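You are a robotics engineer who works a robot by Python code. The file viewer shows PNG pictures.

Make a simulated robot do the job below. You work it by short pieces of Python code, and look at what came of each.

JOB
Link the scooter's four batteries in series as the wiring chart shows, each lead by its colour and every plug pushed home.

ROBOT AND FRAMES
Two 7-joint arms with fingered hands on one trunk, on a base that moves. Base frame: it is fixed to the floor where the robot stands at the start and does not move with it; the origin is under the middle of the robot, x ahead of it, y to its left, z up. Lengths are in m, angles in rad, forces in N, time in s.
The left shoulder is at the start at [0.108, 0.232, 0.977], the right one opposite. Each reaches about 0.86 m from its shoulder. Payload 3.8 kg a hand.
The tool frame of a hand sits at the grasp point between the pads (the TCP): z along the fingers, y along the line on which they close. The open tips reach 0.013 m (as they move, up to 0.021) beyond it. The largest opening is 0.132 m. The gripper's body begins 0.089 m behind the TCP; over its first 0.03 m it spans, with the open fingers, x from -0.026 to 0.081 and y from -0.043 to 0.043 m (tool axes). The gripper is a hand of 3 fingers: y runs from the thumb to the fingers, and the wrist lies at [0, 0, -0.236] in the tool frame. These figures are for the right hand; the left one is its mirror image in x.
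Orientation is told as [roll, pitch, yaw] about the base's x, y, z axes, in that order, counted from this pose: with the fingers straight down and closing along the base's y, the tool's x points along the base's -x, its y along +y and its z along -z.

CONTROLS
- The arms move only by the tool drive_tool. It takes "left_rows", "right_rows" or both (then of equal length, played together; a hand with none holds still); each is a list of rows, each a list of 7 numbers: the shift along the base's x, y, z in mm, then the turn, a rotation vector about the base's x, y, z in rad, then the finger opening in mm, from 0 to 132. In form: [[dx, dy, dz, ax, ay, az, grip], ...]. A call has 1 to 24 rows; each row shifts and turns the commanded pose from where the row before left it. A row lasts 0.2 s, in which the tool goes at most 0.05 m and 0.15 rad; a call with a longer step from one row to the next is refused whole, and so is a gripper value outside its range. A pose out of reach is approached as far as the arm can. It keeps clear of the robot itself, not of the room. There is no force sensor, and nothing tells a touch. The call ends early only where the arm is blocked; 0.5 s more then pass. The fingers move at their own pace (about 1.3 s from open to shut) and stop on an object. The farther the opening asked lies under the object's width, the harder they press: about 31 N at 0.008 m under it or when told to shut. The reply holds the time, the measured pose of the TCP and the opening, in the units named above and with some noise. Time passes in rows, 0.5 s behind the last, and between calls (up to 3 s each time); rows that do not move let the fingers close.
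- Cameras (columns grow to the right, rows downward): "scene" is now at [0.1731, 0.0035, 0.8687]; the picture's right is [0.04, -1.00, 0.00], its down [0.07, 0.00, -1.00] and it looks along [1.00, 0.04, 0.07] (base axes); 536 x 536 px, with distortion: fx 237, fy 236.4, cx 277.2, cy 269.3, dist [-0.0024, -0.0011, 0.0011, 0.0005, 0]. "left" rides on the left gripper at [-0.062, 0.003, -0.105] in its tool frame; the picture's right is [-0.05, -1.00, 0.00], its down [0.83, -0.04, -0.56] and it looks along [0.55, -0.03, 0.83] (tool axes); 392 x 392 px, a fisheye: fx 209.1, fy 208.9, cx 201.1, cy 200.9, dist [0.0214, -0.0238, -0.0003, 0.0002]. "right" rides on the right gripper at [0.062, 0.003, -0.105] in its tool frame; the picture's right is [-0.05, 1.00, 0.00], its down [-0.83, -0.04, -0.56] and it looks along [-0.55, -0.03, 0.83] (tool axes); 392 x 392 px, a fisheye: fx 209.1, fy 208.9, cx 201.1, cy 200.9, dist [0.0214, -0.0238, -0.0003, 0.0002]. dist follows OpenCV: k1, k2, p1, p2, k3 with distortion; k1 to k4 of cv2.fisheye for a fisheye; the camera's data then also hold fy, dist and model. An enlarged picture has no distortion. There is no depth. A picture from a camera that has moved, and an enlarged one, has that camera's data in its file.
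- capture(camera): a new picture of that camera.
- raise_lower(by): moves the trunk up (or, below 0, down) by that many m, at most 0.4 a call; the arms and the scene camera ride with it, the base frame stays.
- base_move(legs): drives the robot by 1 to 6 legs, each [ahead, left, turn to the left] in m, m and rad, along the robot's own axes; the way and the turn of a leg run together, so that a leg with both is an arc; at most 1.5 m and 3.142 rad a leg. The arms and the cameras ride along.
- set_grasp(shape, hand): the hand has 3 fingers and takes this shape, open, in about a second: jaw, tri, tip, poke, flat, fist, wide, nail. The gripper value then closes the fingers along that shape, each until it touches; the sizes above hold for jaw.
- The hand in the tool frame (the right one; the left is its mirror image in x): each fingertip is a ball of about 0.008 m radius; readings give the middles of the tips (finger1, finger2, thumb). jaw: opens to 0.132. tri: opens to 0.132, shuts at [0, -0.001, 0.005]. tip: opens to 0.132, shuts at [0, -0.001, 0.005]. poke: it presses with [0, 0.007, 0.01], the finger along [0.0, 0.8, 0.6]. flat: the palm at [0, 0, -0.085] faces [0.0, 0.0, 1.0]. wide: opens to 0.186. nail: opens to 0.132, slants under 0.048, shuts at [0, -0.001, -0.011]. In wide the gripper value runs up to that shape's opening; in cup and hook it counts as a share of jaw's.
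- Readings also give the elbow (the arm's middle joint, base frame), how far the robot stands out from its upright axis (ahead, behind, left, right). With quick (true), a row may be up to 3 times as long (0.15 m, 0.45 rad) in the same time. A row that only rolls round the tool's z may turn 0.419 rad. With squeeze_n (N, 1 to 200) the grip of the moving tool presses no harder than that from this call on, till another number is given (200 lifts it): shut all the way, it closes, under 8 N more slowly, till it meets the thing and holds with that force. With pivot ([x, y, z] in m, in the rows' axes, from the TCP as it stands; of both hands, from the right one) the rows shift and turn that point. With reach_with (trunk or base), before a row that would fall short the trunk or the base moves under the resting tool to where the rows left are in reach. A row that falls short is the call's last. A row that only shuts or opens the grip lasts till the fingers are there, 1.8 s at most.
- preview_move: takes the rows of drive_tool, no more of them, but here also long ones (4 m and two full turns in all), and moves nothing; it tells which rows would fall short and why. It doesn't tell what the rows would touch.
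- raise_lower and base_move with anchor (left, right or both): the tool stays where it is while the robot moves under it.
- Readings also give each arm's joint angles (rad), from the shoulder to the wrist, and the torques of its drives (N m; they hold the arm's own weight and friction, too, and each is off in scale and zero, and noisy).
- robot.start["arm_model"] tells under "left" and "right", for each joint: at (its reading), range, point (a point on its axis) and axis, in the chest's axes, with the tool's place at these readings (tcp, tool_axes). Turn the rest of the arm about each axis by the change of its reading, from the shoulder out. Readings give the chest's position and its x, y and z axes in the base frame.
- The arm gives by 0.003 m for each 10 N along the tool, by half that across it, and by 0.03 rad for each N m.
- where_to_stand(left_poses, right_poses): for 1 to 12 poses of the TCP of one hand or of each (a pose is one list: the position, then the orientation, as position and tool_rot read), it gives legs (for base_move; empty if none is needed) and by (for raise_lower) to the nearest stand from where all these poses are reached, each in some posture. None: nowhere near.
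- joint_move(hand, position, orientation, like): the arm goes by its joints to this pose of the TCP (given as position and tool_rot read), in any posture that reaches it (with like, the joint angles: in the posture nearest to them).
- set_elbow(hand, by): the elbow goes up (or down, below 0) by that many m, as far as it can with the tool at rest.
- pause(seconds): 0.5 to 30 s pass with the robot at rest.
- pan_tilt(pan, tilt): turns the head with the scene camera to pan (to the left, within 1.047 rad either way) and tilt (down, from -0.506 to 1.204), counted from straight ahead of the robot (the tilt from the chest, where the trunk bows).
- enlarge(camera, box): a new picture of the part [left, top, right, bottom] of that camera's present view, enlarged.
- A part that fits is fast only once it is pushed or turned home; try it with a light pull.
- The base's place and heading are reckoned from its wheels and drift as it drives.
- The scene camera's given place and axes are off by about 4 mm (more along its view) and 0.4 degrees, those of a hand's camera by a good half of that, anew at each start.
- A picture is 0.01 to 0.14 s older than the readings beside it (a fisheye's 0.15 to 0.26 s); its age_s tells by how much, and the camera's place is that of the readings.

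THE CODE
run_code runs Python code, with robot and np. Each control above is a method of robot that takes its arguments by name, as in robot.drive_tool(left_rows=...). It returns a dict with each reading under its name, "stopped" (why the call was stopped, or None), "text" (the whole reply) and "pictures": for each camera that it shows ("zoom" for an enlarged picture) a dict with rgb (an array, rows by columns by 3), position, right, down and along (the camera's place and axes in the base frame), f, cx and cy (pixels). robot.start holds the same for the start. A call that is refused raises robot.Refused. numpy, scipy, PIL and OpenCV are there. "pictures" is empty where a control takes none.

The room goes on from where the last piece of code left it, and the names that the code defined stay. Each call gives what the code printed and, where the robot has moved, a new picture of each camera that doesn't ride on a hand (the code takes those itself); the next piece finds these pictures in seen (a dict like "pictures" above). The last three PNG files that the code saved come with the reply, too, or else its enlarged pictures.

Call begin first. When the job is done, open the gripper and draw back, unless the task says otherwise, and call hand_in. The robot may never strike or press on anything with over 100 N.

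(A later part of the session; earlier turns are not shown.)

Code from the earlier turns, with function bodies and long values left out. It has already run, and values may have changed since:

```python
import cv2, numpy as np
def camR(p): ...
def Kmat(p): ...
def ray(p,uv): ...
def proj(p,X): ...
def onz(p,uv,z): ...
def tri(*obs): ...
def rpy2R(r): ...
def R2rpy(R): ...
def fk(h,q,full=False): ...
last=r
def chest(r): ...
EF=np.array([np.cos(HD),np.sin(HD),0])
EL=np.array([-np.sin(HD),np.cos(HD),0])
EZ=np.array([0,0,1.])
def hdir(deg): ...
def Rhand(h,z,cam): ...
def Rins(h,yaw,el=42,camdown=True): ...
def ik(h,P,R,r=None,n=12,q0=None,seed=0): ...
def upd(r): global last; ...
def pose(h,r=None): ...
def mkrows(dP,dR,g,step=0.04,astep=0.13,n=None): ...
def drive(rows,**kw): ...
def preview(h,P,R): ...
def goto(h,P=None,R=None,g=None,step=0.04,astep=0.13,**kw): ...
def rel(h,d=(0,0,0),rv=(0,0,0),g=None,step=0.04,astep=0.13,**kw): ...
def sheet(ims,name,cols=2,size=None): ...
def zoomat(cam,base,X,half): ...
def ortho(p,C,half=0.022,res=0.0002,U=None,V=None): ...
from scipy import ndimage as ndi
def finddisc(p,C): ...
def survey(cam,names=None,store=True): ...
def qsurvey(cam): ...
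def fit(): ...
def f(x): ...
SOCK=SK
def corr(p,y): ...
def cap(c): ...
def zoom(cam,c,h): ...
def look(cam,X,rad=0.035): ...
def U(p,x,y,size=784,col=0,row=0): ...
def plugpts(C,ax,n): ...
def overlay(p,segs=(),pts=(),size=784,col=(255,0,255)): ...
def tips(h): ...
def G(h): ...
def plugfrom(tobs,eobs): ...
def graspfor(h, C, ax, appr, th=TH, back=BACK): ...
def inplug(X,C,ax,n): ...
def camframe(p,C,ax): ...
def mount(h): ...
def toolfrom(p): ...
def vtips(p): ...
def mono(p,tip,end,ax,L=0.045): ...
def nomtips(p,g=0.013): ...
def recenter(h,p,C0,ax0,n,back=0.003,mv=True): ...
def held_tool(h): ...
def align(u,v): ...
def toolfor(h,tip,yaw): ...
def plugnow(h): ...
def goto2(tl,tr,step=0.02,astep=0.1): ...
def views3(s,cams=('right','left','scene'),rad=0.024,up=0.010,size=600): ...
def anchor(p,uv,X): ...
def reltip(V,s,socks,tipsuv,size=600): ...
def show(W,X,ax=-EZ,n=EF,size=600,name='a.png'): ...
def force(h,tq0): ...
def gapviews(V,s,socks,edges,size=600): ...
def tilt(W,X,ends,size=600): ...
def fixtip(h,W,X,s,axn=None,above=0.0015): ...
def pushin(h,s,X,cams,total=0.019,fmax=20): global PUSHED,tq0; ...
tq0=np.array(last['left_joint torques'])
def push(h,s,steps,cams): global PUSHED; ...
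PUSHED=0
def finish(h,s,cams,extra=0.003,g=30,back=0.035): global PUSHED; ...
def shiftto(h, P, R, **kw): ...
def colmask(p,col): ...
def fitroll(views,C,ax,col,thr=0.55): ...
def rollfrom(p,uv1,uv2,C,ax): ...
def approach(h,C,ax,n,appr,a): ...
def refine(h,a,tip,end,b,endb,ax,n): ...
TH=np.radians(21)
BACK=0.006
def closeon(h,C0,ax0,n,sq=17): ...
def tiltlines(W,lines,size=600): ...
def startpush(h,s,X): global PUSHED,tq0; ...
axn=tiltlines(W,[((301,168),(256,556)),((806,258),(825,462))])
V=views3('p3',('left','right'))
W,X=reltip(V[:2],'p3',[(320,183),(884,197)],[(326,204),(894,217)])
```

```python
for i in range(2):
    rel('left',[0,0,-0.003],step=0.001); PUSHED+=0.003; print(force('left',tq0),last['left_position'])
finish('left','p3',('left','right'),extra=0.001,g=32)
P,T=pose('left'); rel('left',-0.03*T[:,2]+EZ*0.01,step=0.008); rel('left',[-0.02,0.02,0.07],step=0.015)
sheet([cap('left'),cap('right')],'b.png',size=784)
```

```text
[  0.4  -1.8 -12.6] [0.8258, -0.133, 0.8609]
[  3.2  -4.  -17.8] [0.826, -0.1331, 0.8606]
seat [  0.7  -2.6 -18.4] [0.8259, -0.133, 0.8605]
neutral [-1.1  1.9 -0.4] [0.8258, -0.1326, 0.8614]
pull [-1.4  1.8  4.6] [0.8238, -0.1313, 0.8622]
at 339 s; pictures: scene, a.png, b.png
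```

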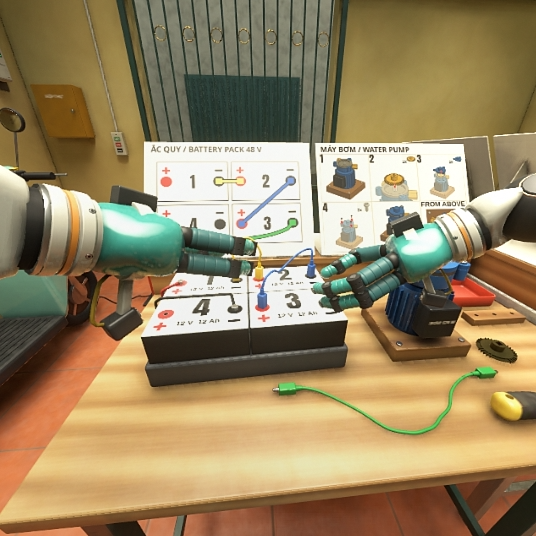

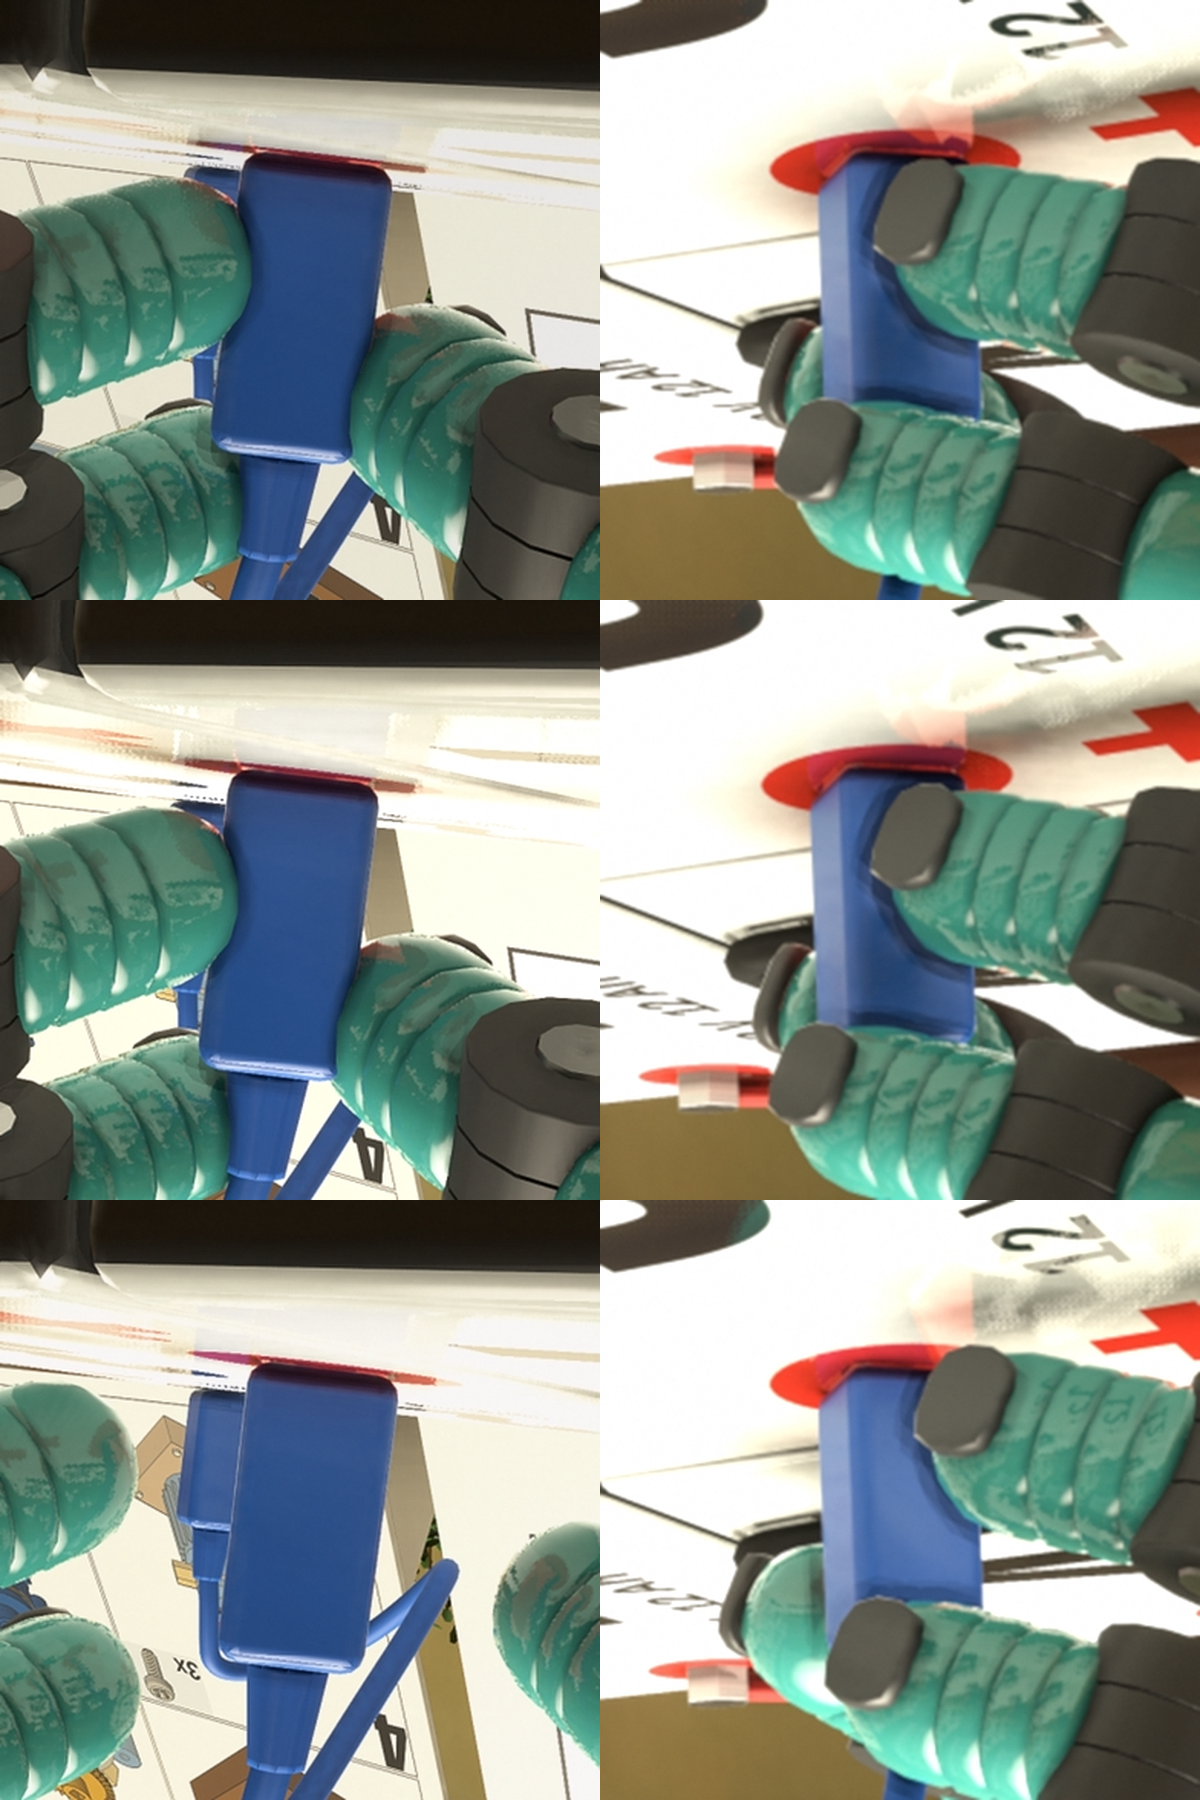

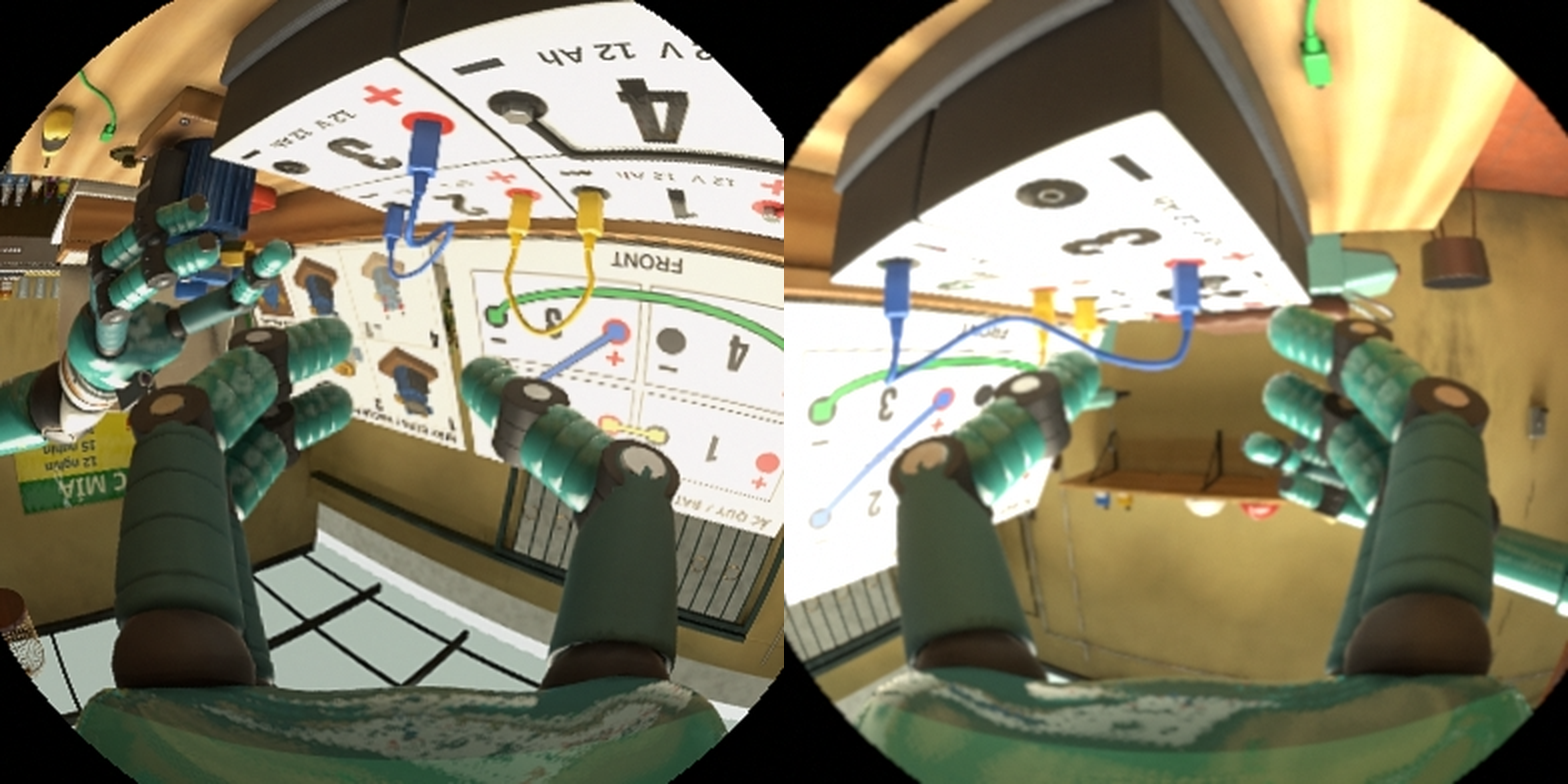

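```python
pl=cap('left'); P,T=toolfrom(pl)
def intool(p,uv,x):
    P,T=toolfrom(p); o,d=ray(p,uv); o=T.T@(o-P); d=T.T@d; return o+d*(x-o[0])/d[0]
print('open',last['left_opening'],'thumb PIP',intool(pl,(318.5,229),-0.011),'DIP',intool(pl,(266.5,195),-0.010),'finger PIP',intool(pl,(80.5,203),-0.023),'DIP',intool(pl,(132,170),-0.022),'edge',intool(pl,(339,235),-0.011))
goto('left',[0.74,0.10,1.02],Rins('left',-70,50),g=40)
goto('right',[0.76,-0.25,0.99],Rins('right',70,40),step=0.02)
goto('right',[0.70,-0.47,0.93],Rhand('right',-EZ,-EL),g=26,step=0.025); upd(robot.pan_tilt(pan=-0.4,tilt=0.6)); upd(robot.pause(seconds=0.5))
gR=np.array([0.703,-0.49,0.7475]); gL=np.array([0.738,-0.16,0.7475])
a=look('right',gR,0.08); b=look('scene',gR,0.08); c=look('scene',gL,0.06); sheet([a,b,c,cap('right')],'a.png',size=784)
```

```text
open 0.0311 thumb PIP [-0.011  -0.0495 -0.044 ] DIP [-0.01   -0.0321 -0.0164] finger PIP [-0.023   0.0461 -0.0487] DIP [-0.022   0.0345 -0.0189] edge [-0.011  -0.059  -0.0483]
left at [0.7379 0.0978 1.0168] err mm [-2.1 -2.2 -3.2] deg [ 0.1  0.2 -0.3] q [ 2.39  1.48 -2.56  2.08 -0.45  0.48  0.39] open 0.0391
right at [ 0.7611 -0.2514  0.9905] err mm [ 1.1 -1.4  0.5] deg [ 0.3  0.1 -0.2] q [ 1.24  1.37 -1.22  1.95 -1.08  0.59  0.9 ] open 0.0497
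right at [ 0.6999 -0.4706  0.9298] err mm [-0.1 -0.6 -0.2] deg [ 0.1  0.1 -0.1] q [ 1.44  1.46 -1.42  1.82 -1.46  1.32  0.65] open 0.0252
at 347 s; pictures: scene, a.png
```

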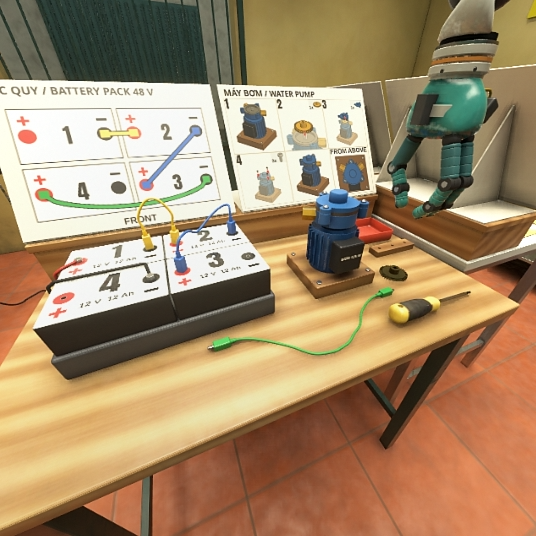

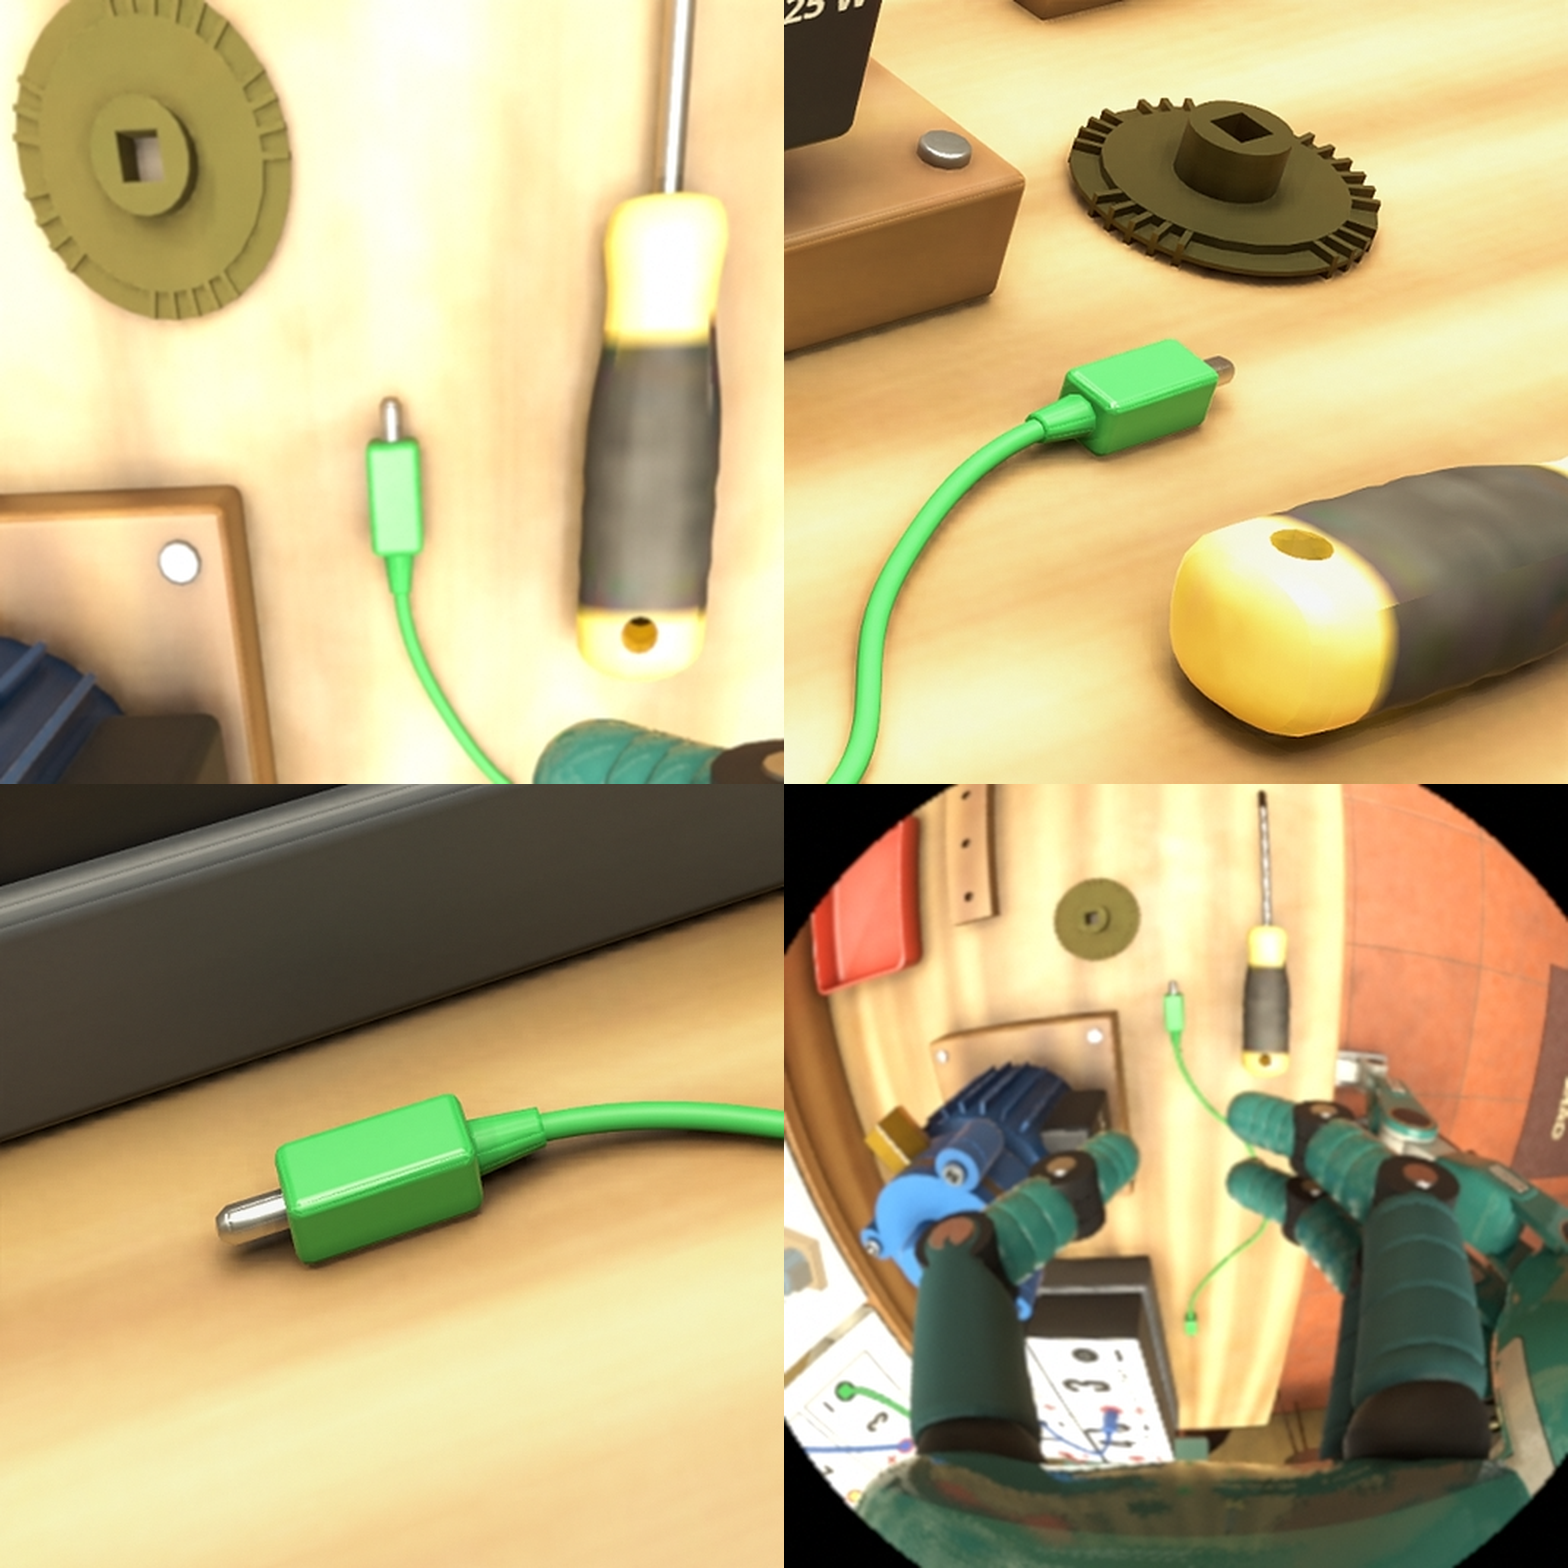

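```python
C,ax=plugfrom([(a,U(a,390,399)),(b,U(b,1230,369,col=1))],[(a,U(a,401,592)),(b,U(b,1038,429,col=1))])
cor=tri((a,U(a,222,503)),(b,U(b,1023,183,col=1))); hole=tri((a,U(a,640,634)),(b,U(b,1302,545,col=1))); print(cor,hole)
ax[2]=0; ax/=np.linalg.norm(ax); n=np.cross(EZ,ax); C[2]=0.7475
print('n',n,'corner',inplug(cor[0],C,ax,n),'handle top',inplug(hole[0],C,ax,n))
for uv in [(583,490),(718,490)]: print(inplug(onz(a,U(a,*uv),0.756),C,ax,n))
print('base foot',inplug(onz(b,U(b,992,296,col=1),0.741),C,ax,n))
P0,T0=toolfrom(a); R=Rhand('right',-EZ,ax)
rel('right',np.r_[(C-0.003*n)[:2],0.86]-P0,R@T0.T,g=22,step=0.02); rel('right',[0,0,-0.06],step=0.015); upd(robot.pause(seconds=0.5))
a=look('right',C,0.05); b=look('scene',C,0.06); print(inplug(vtips(a),C,ax,n)); sheet([overlay(p,plugpts(C,ax,n),vtips(a)) for p in (a,b)],'a.png',size=784)
```

```text
tip [ 0.7025 -0.5032  0.7483] [0.9 0.9] end [ 0.7072 -0.4588  0.7483] [0.7 0.7] len 44.7 ax [-0.1051 -0.9945  0.0003]
(array([ 0.7444, -0.4894,  0.7686]), array([0.0001, 0.0001])) (array([ 0.65  , -0.4464,  0.7728]), array([0.0006, 0.0006]))
n [ 0.9945 -0.1051  0.    ] corner [[ 4.2 40.2 21.1]] handle top [[-28.7 -58.2  25.3]]
[[  1.2 -44.8   8.5]]
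[[ -0.2 -77.3   8.5]]
base foot [[ 4.9 40.4 -6.5]]
[[ 12.3 -21.9  48.5]
 [-11.3 -21.7  47.9]
 [  0.2  16.4  48.7]]
at 350 s; pictures: scene, a.png
```

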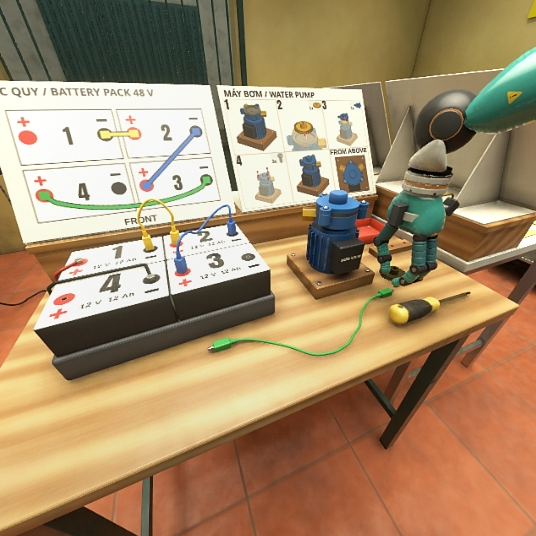

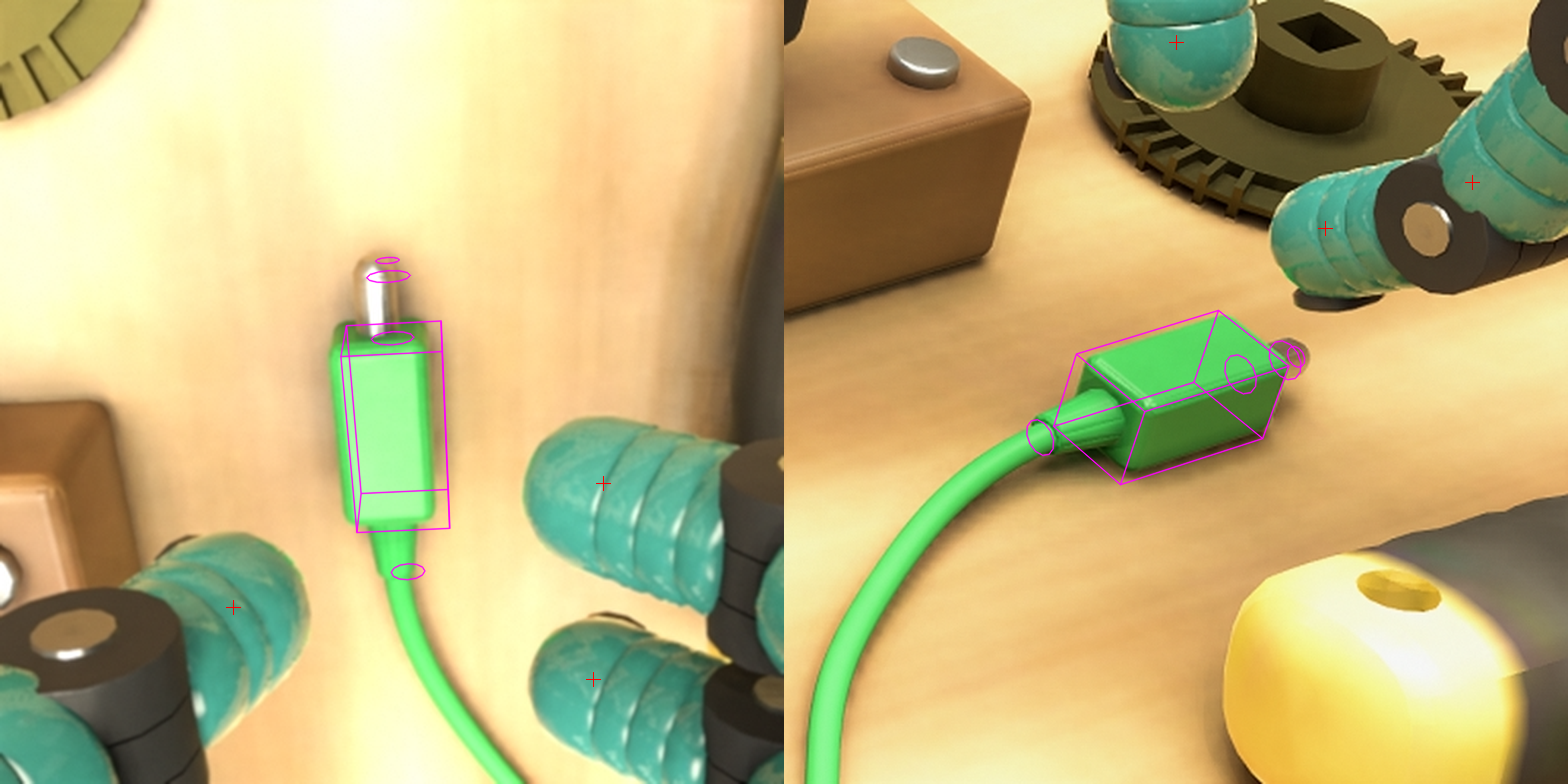

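```python
rel('right',0.0028*n-0.025*EZ,step=0.008); rel('right',-0.0195*EZ,step=0.005); upd(robot.pause(seconds=0.5))
a=look('right',C,0.045); b=look('scene',C,0.06); print(inplug(vtips(a),C,ax,n)); sheet([overlay(p,plugpts(C,ax,n),vtips(a)) for p in (a,b)],'a.png',size=784)
```

```text
[[ 13.6 -19.2   4.6]
 [-10.  -19.    4. ]
 [  1.9  18.3   5.2]]
at 353 s; pictures: scene, a.png
```

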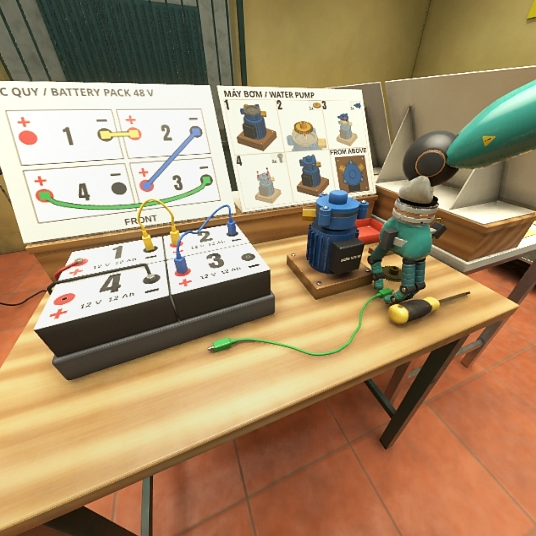

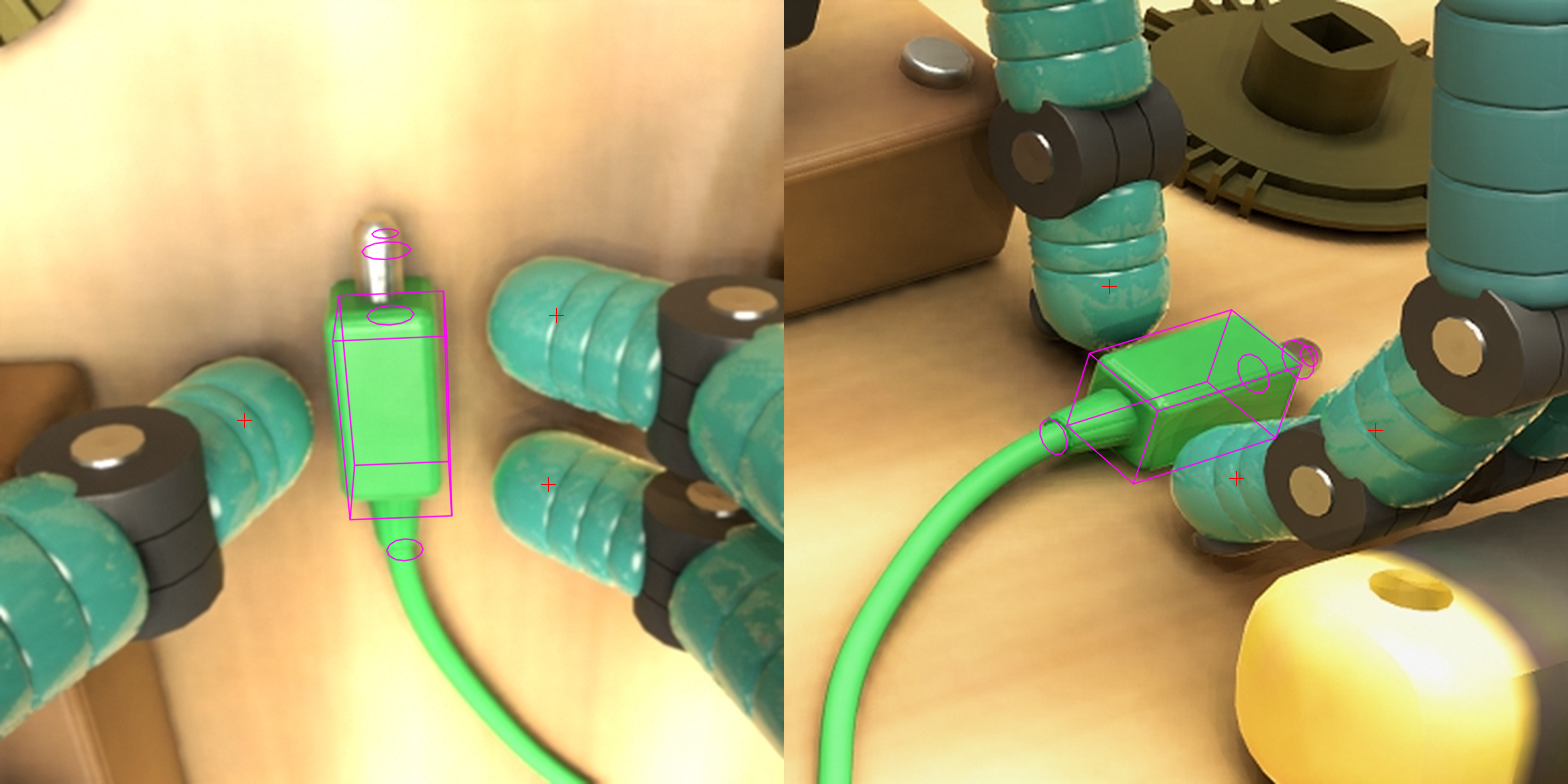

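```python
rel('right',-0.001*EZ+0.0005*n)
r=rel('right',g=0,squeeze_n=6); r=rel('right',g=0,squeeze_n=15); print(r['right_opening'],r['right_fingertips'])
r=rel('right',[0,0,0.04],step=0.008); print(r['right_opening'],r['right_fingertips'])
a=look('right',G('right'))
RR=Rhand('right',-EZ,-EL); RT=Rhand('right',-EZ*np.cos(0.3)+EL*np.sin(0.3),-EL)
if r['right_opening']>0.007:
    goto('right',[0.69,-0.44,0.88],RR,step=0.02)
    goto('right',[0.685,-0.32,1.0],step=0.02)
    upd(robot.pan_tilt(pan=0,tilt=0.25))
    goto('right',[0.70,-0.22,1.10],step=0.015)
    print(preview('right',[0.71,-0.19,1.30],RT)['text'])
    goto('right',[0.71,-0.19,1.30],RT,step=0.012)
    upd(robot.pause(seconds=6))
sheet([a,cap('left')],'a.png',size=600)
```

```text
0.0101 [[0.0118, 0.0121, 0.0053], [-0.0112, 0.0117, 0.0051], [-0.0006, -0.0126, 0.0028]]
0.0101 [[0.0118, 0.0121, 0.0053], [-0.0112, 0.0117, 0.0051], [-0.0006, -0.0126, 0.0028]]
right at [ 0.6907 -0.4404  0.8784] err mm [ 0.7 -0.4 -1.6] deg [-0.2 -0.   0.1] q [ 1.36  1.38 -1.47  1.87 -1.57  1.22  0.78] open 0.0101
right at [ 0.6854 -0.3185  1.0013] err mm [0.4 1.5 1.3] deg [ 0.1 -0.  -0.1] q [ 1.65  1.25 -1.36  2.01 -1.4   1.47  1.1 ] open 0.0101
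right at [ 0.7    -0.22    1.0993] err mm [ 0.   0.  -0.7] deg [-0.1  0.  -0. ] q [ 1.87  1.   -1.27  1.83 -1.23  1.65  1.26] open 0.0101
every row is in reach
right fingertips at the last pose, as now bent (base frame): [[0.696, -0.199, 1.292], [0.699, -0.177, 1.299], [0.721, -0.191, 1.297]]
right at [ 0.7083 -0.1908  1.2993] err mm [-1.7 -0.8 -0.7] deg [-0.1 -0.  -0. ] q [ 2.11  0.97 -1.08  1.4  -0.96  1.82  1.13] open 0.0102
at 375 s; pictures: scene, a.png
```

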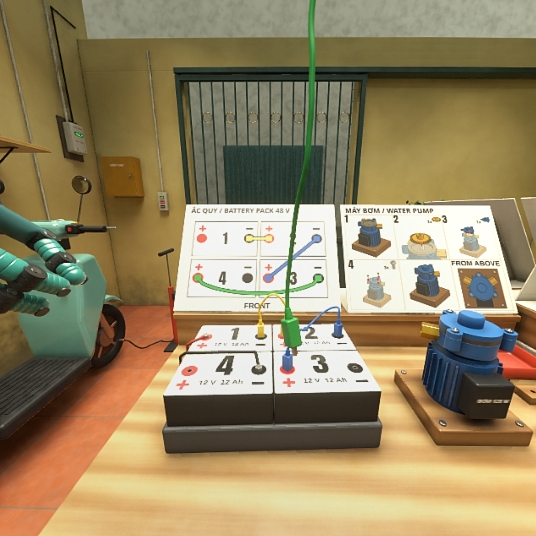

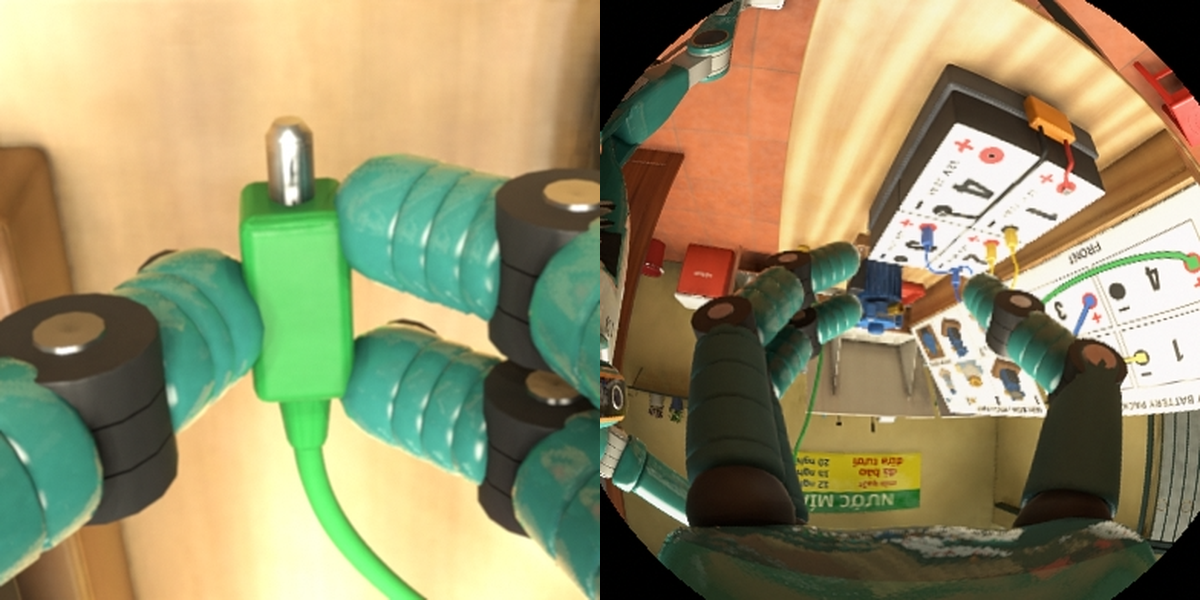

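```python
rel('right',EF*0.04,step=0.004); upd(robot.pause(seconds=3))
s=cap('scene'); M=colmask(s,'green')>0.55; M[:300]=0; M[370:]=0; M[:,:265]=0; M[:,320:]=0
M=ndi.binary_opening(M,iterations=3); cy,cx=ndi.center_of_mass(M); print(cx,cy,M.sum())
o_,d_=ray(s,(cx,cy)); PR,_=pose('right'); t=((PR-o_)@EF-0.01)/(d_@EF); X=o_+t*d_; print(X)
R=Rins('left',-85,25); goto('left',X-0.085*R[:,2],R,g=60,step=0.02); upd(robot.pause(seconds=5))
a=look('left',X,0.05); b=look('scene',X,0.04); sheet([a,b],'a.png',size=784)
```

```text
290.1162790697674 312.86918604651163 344
[ 0.7458 -0.1253  0.9736]
left at [ 0.7486 -0.0473  1.0089] err mm [ 2.   0.9 -0.6] deg [-0.2  0.   0.3] q [ 1.57  1.27 -1.71  1.91 -0.06  0.49 -0.15] open 0.0592
at 388 s; pictures: scene, a.png
```

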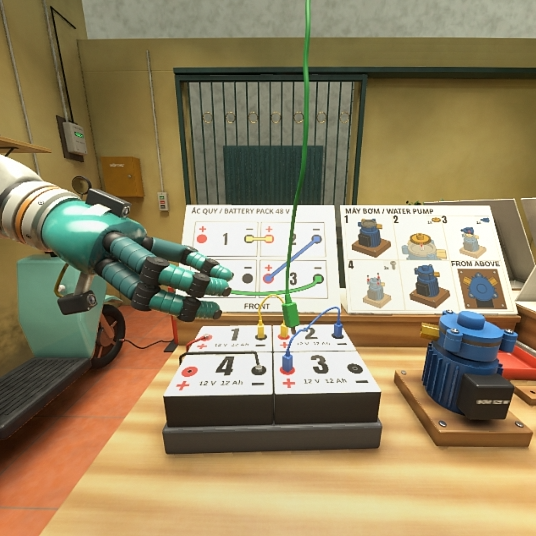

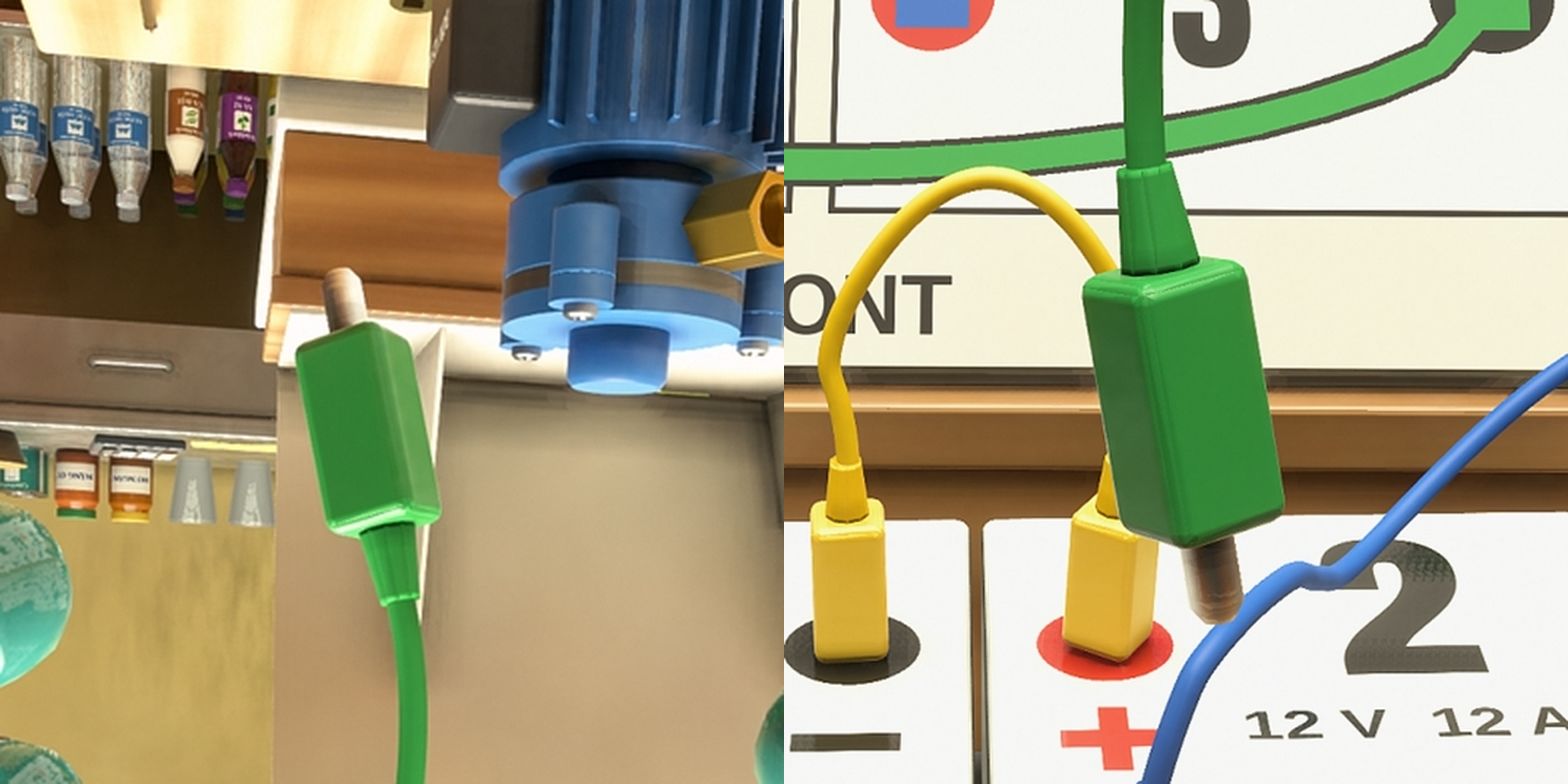

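```python
C,ax=plugfrom([(a,U(a,339,273)),(b,U(b,1218,620,col=1))],[(a,U(a,400,601)),(b,U(b,1145,168,col=1))])
e=rollfrom(b,U(b,1243,272,col=1),U(b,1141,293,col=1),C,ax)
e2=rollfrom(b,U(b,1141,293,col=1),U(b,1086,287,col=1),C,ax)
e3=rollfrom(a,U(a,331,527),U(a,407,501),C,ax)
n=(np.cross(e,-ax)+e2+e3)/3; n-=ax*(n@ax); n/=np.linalg.norm(n); print(n)
sheet([overlay(p,plugpts(C,ax,n)) for p in (a,b)],'a.png',size=784)
P,R=graspfor('left',C,ax,np.cross(ax,n),TH,BACK); print(P,R[:,2],preview('left',P,R)['text'])
```

```text
tip [ 0.7371 -0.1284  0.9532] [0.2 0.2] end [ 0.7474 -0.122   0.9967] [0.2 0.2] len 45.1 ax [-0.2275 -0.1418 -0.9634]
edge 10.3 [-0.1495  0.9827 -0.1094] yaw 104.2
edge 9.2 [ 0.8381  0.4753 -0.2679] yaw 35.1
edge 13.0 [ 0.7682  0.5818 -0.267 ] yaw 42.7
[ 0.8764  0.4014 -0.266 ]
[ 0.742  -0.1198  0.9823] [ 0.3147 -0.8956 -0.3144] every row is in reach
left fingertips at the last pose, as now bent (base frame): [[0.705, -0.138, 0.981], [0.714, -0.142, 1.003], [0.777, -0.108, 0.972]]
at 388 s; pictures: scene, a.png
```

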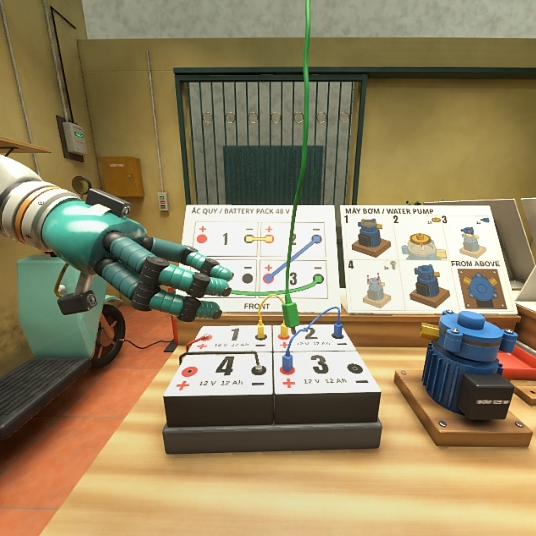

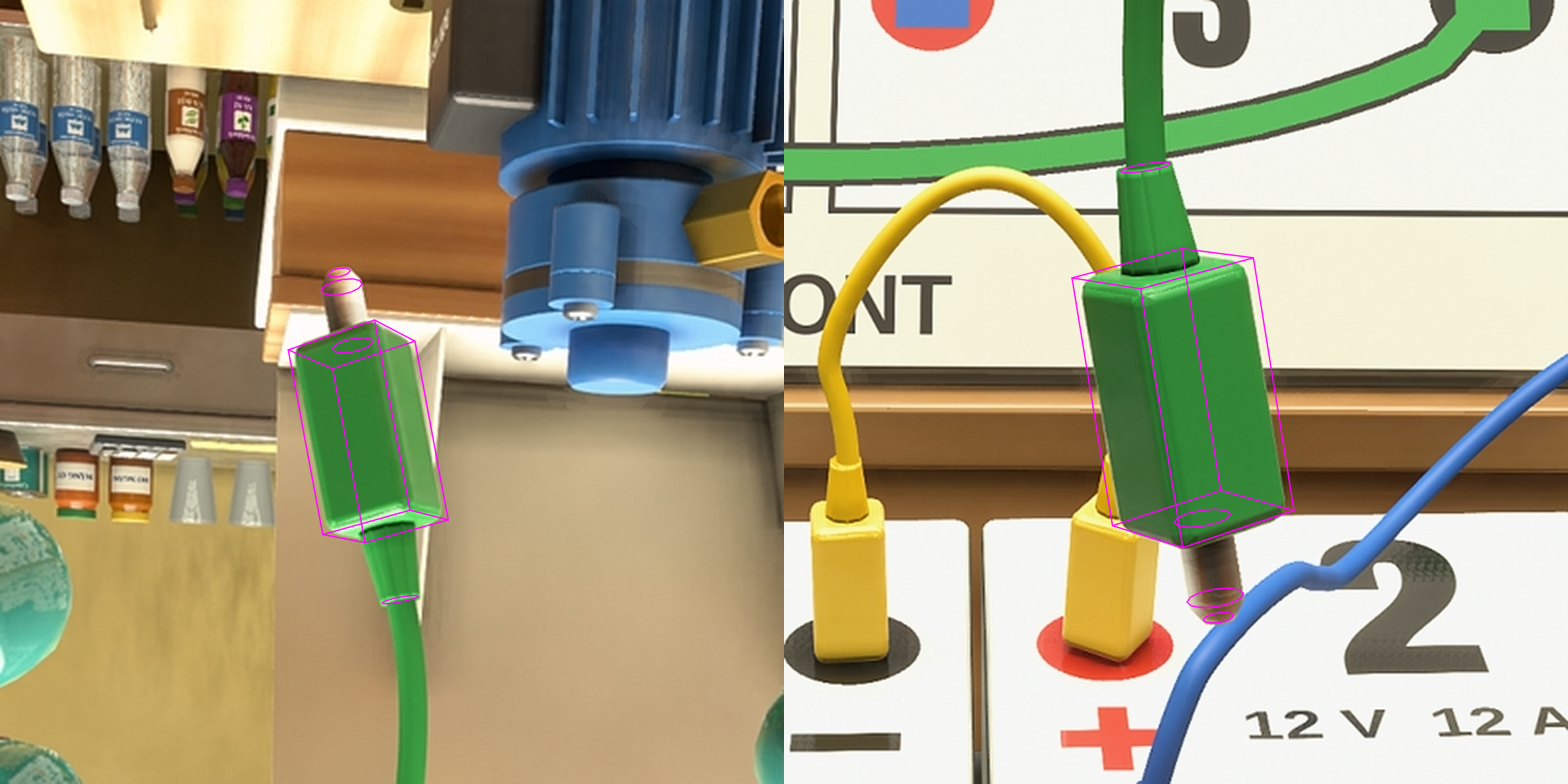

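```python
a,b=approach('left',C,ax,n,np.cross(ax,n),a)
```

```text
[[-18.  -14.3   5. ]
 [  4.4 -14.2  -3.6]
 [ -7.1  11.7  -0.2]] [ 1.18  1.09 -1.36  2.13  0.13 -0.19 -0.11]
at 392 s; pictures: scene, a.png
```

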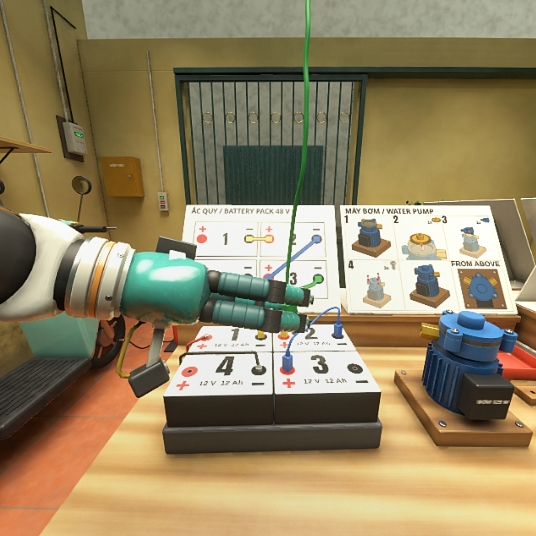

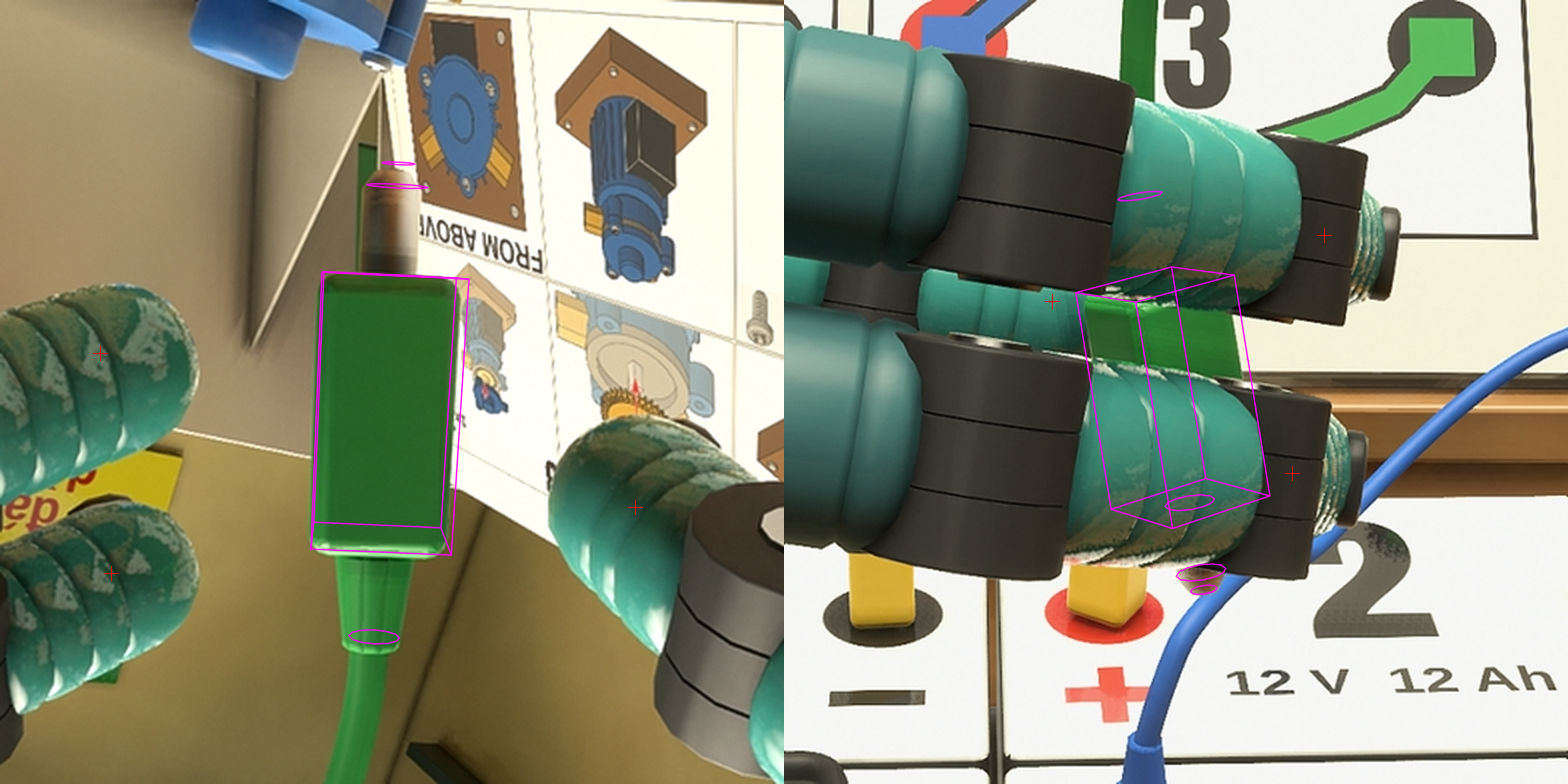

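```python
C0,ax0=mono(a,U(a,392,168),U(a,371,648),ax); print(inplug(nomtips(a),C0,ax0,n))
E,e=tri((a,U(a,392,168)),(b,U(b,1201,591,col=1))); o,d=ray(a,U(a,392,168)); dd=(E-(C0+0.0225*ax0))@d; print(dd); C0=C0+0.5*dd*d
recenter('left',a,C0,ax0,n,BACK)
a,b=closeon('left',C0,ax0,n)
```

```text
[[-17.3 -14.    7. ]
 [  5.1 -13.8  -1.6]
 [ -6.6  12.1   1.8]]
0.00128531733757385
shift mm [-0.1  2.2 -0.5]
0.0082 [[-0.011, 0.0136, 0.0055], [0.0119, 0.0122, 0.0054], [0.0001, -0.0131, 0.004]]
0.0085 [[-0.0115, 0.0125, 0.005], [0.0119, 0.0107, 0.0053], [0.0002, -0.0117, 0.0025]]
at 402 s; pictures: scene, a.png
```

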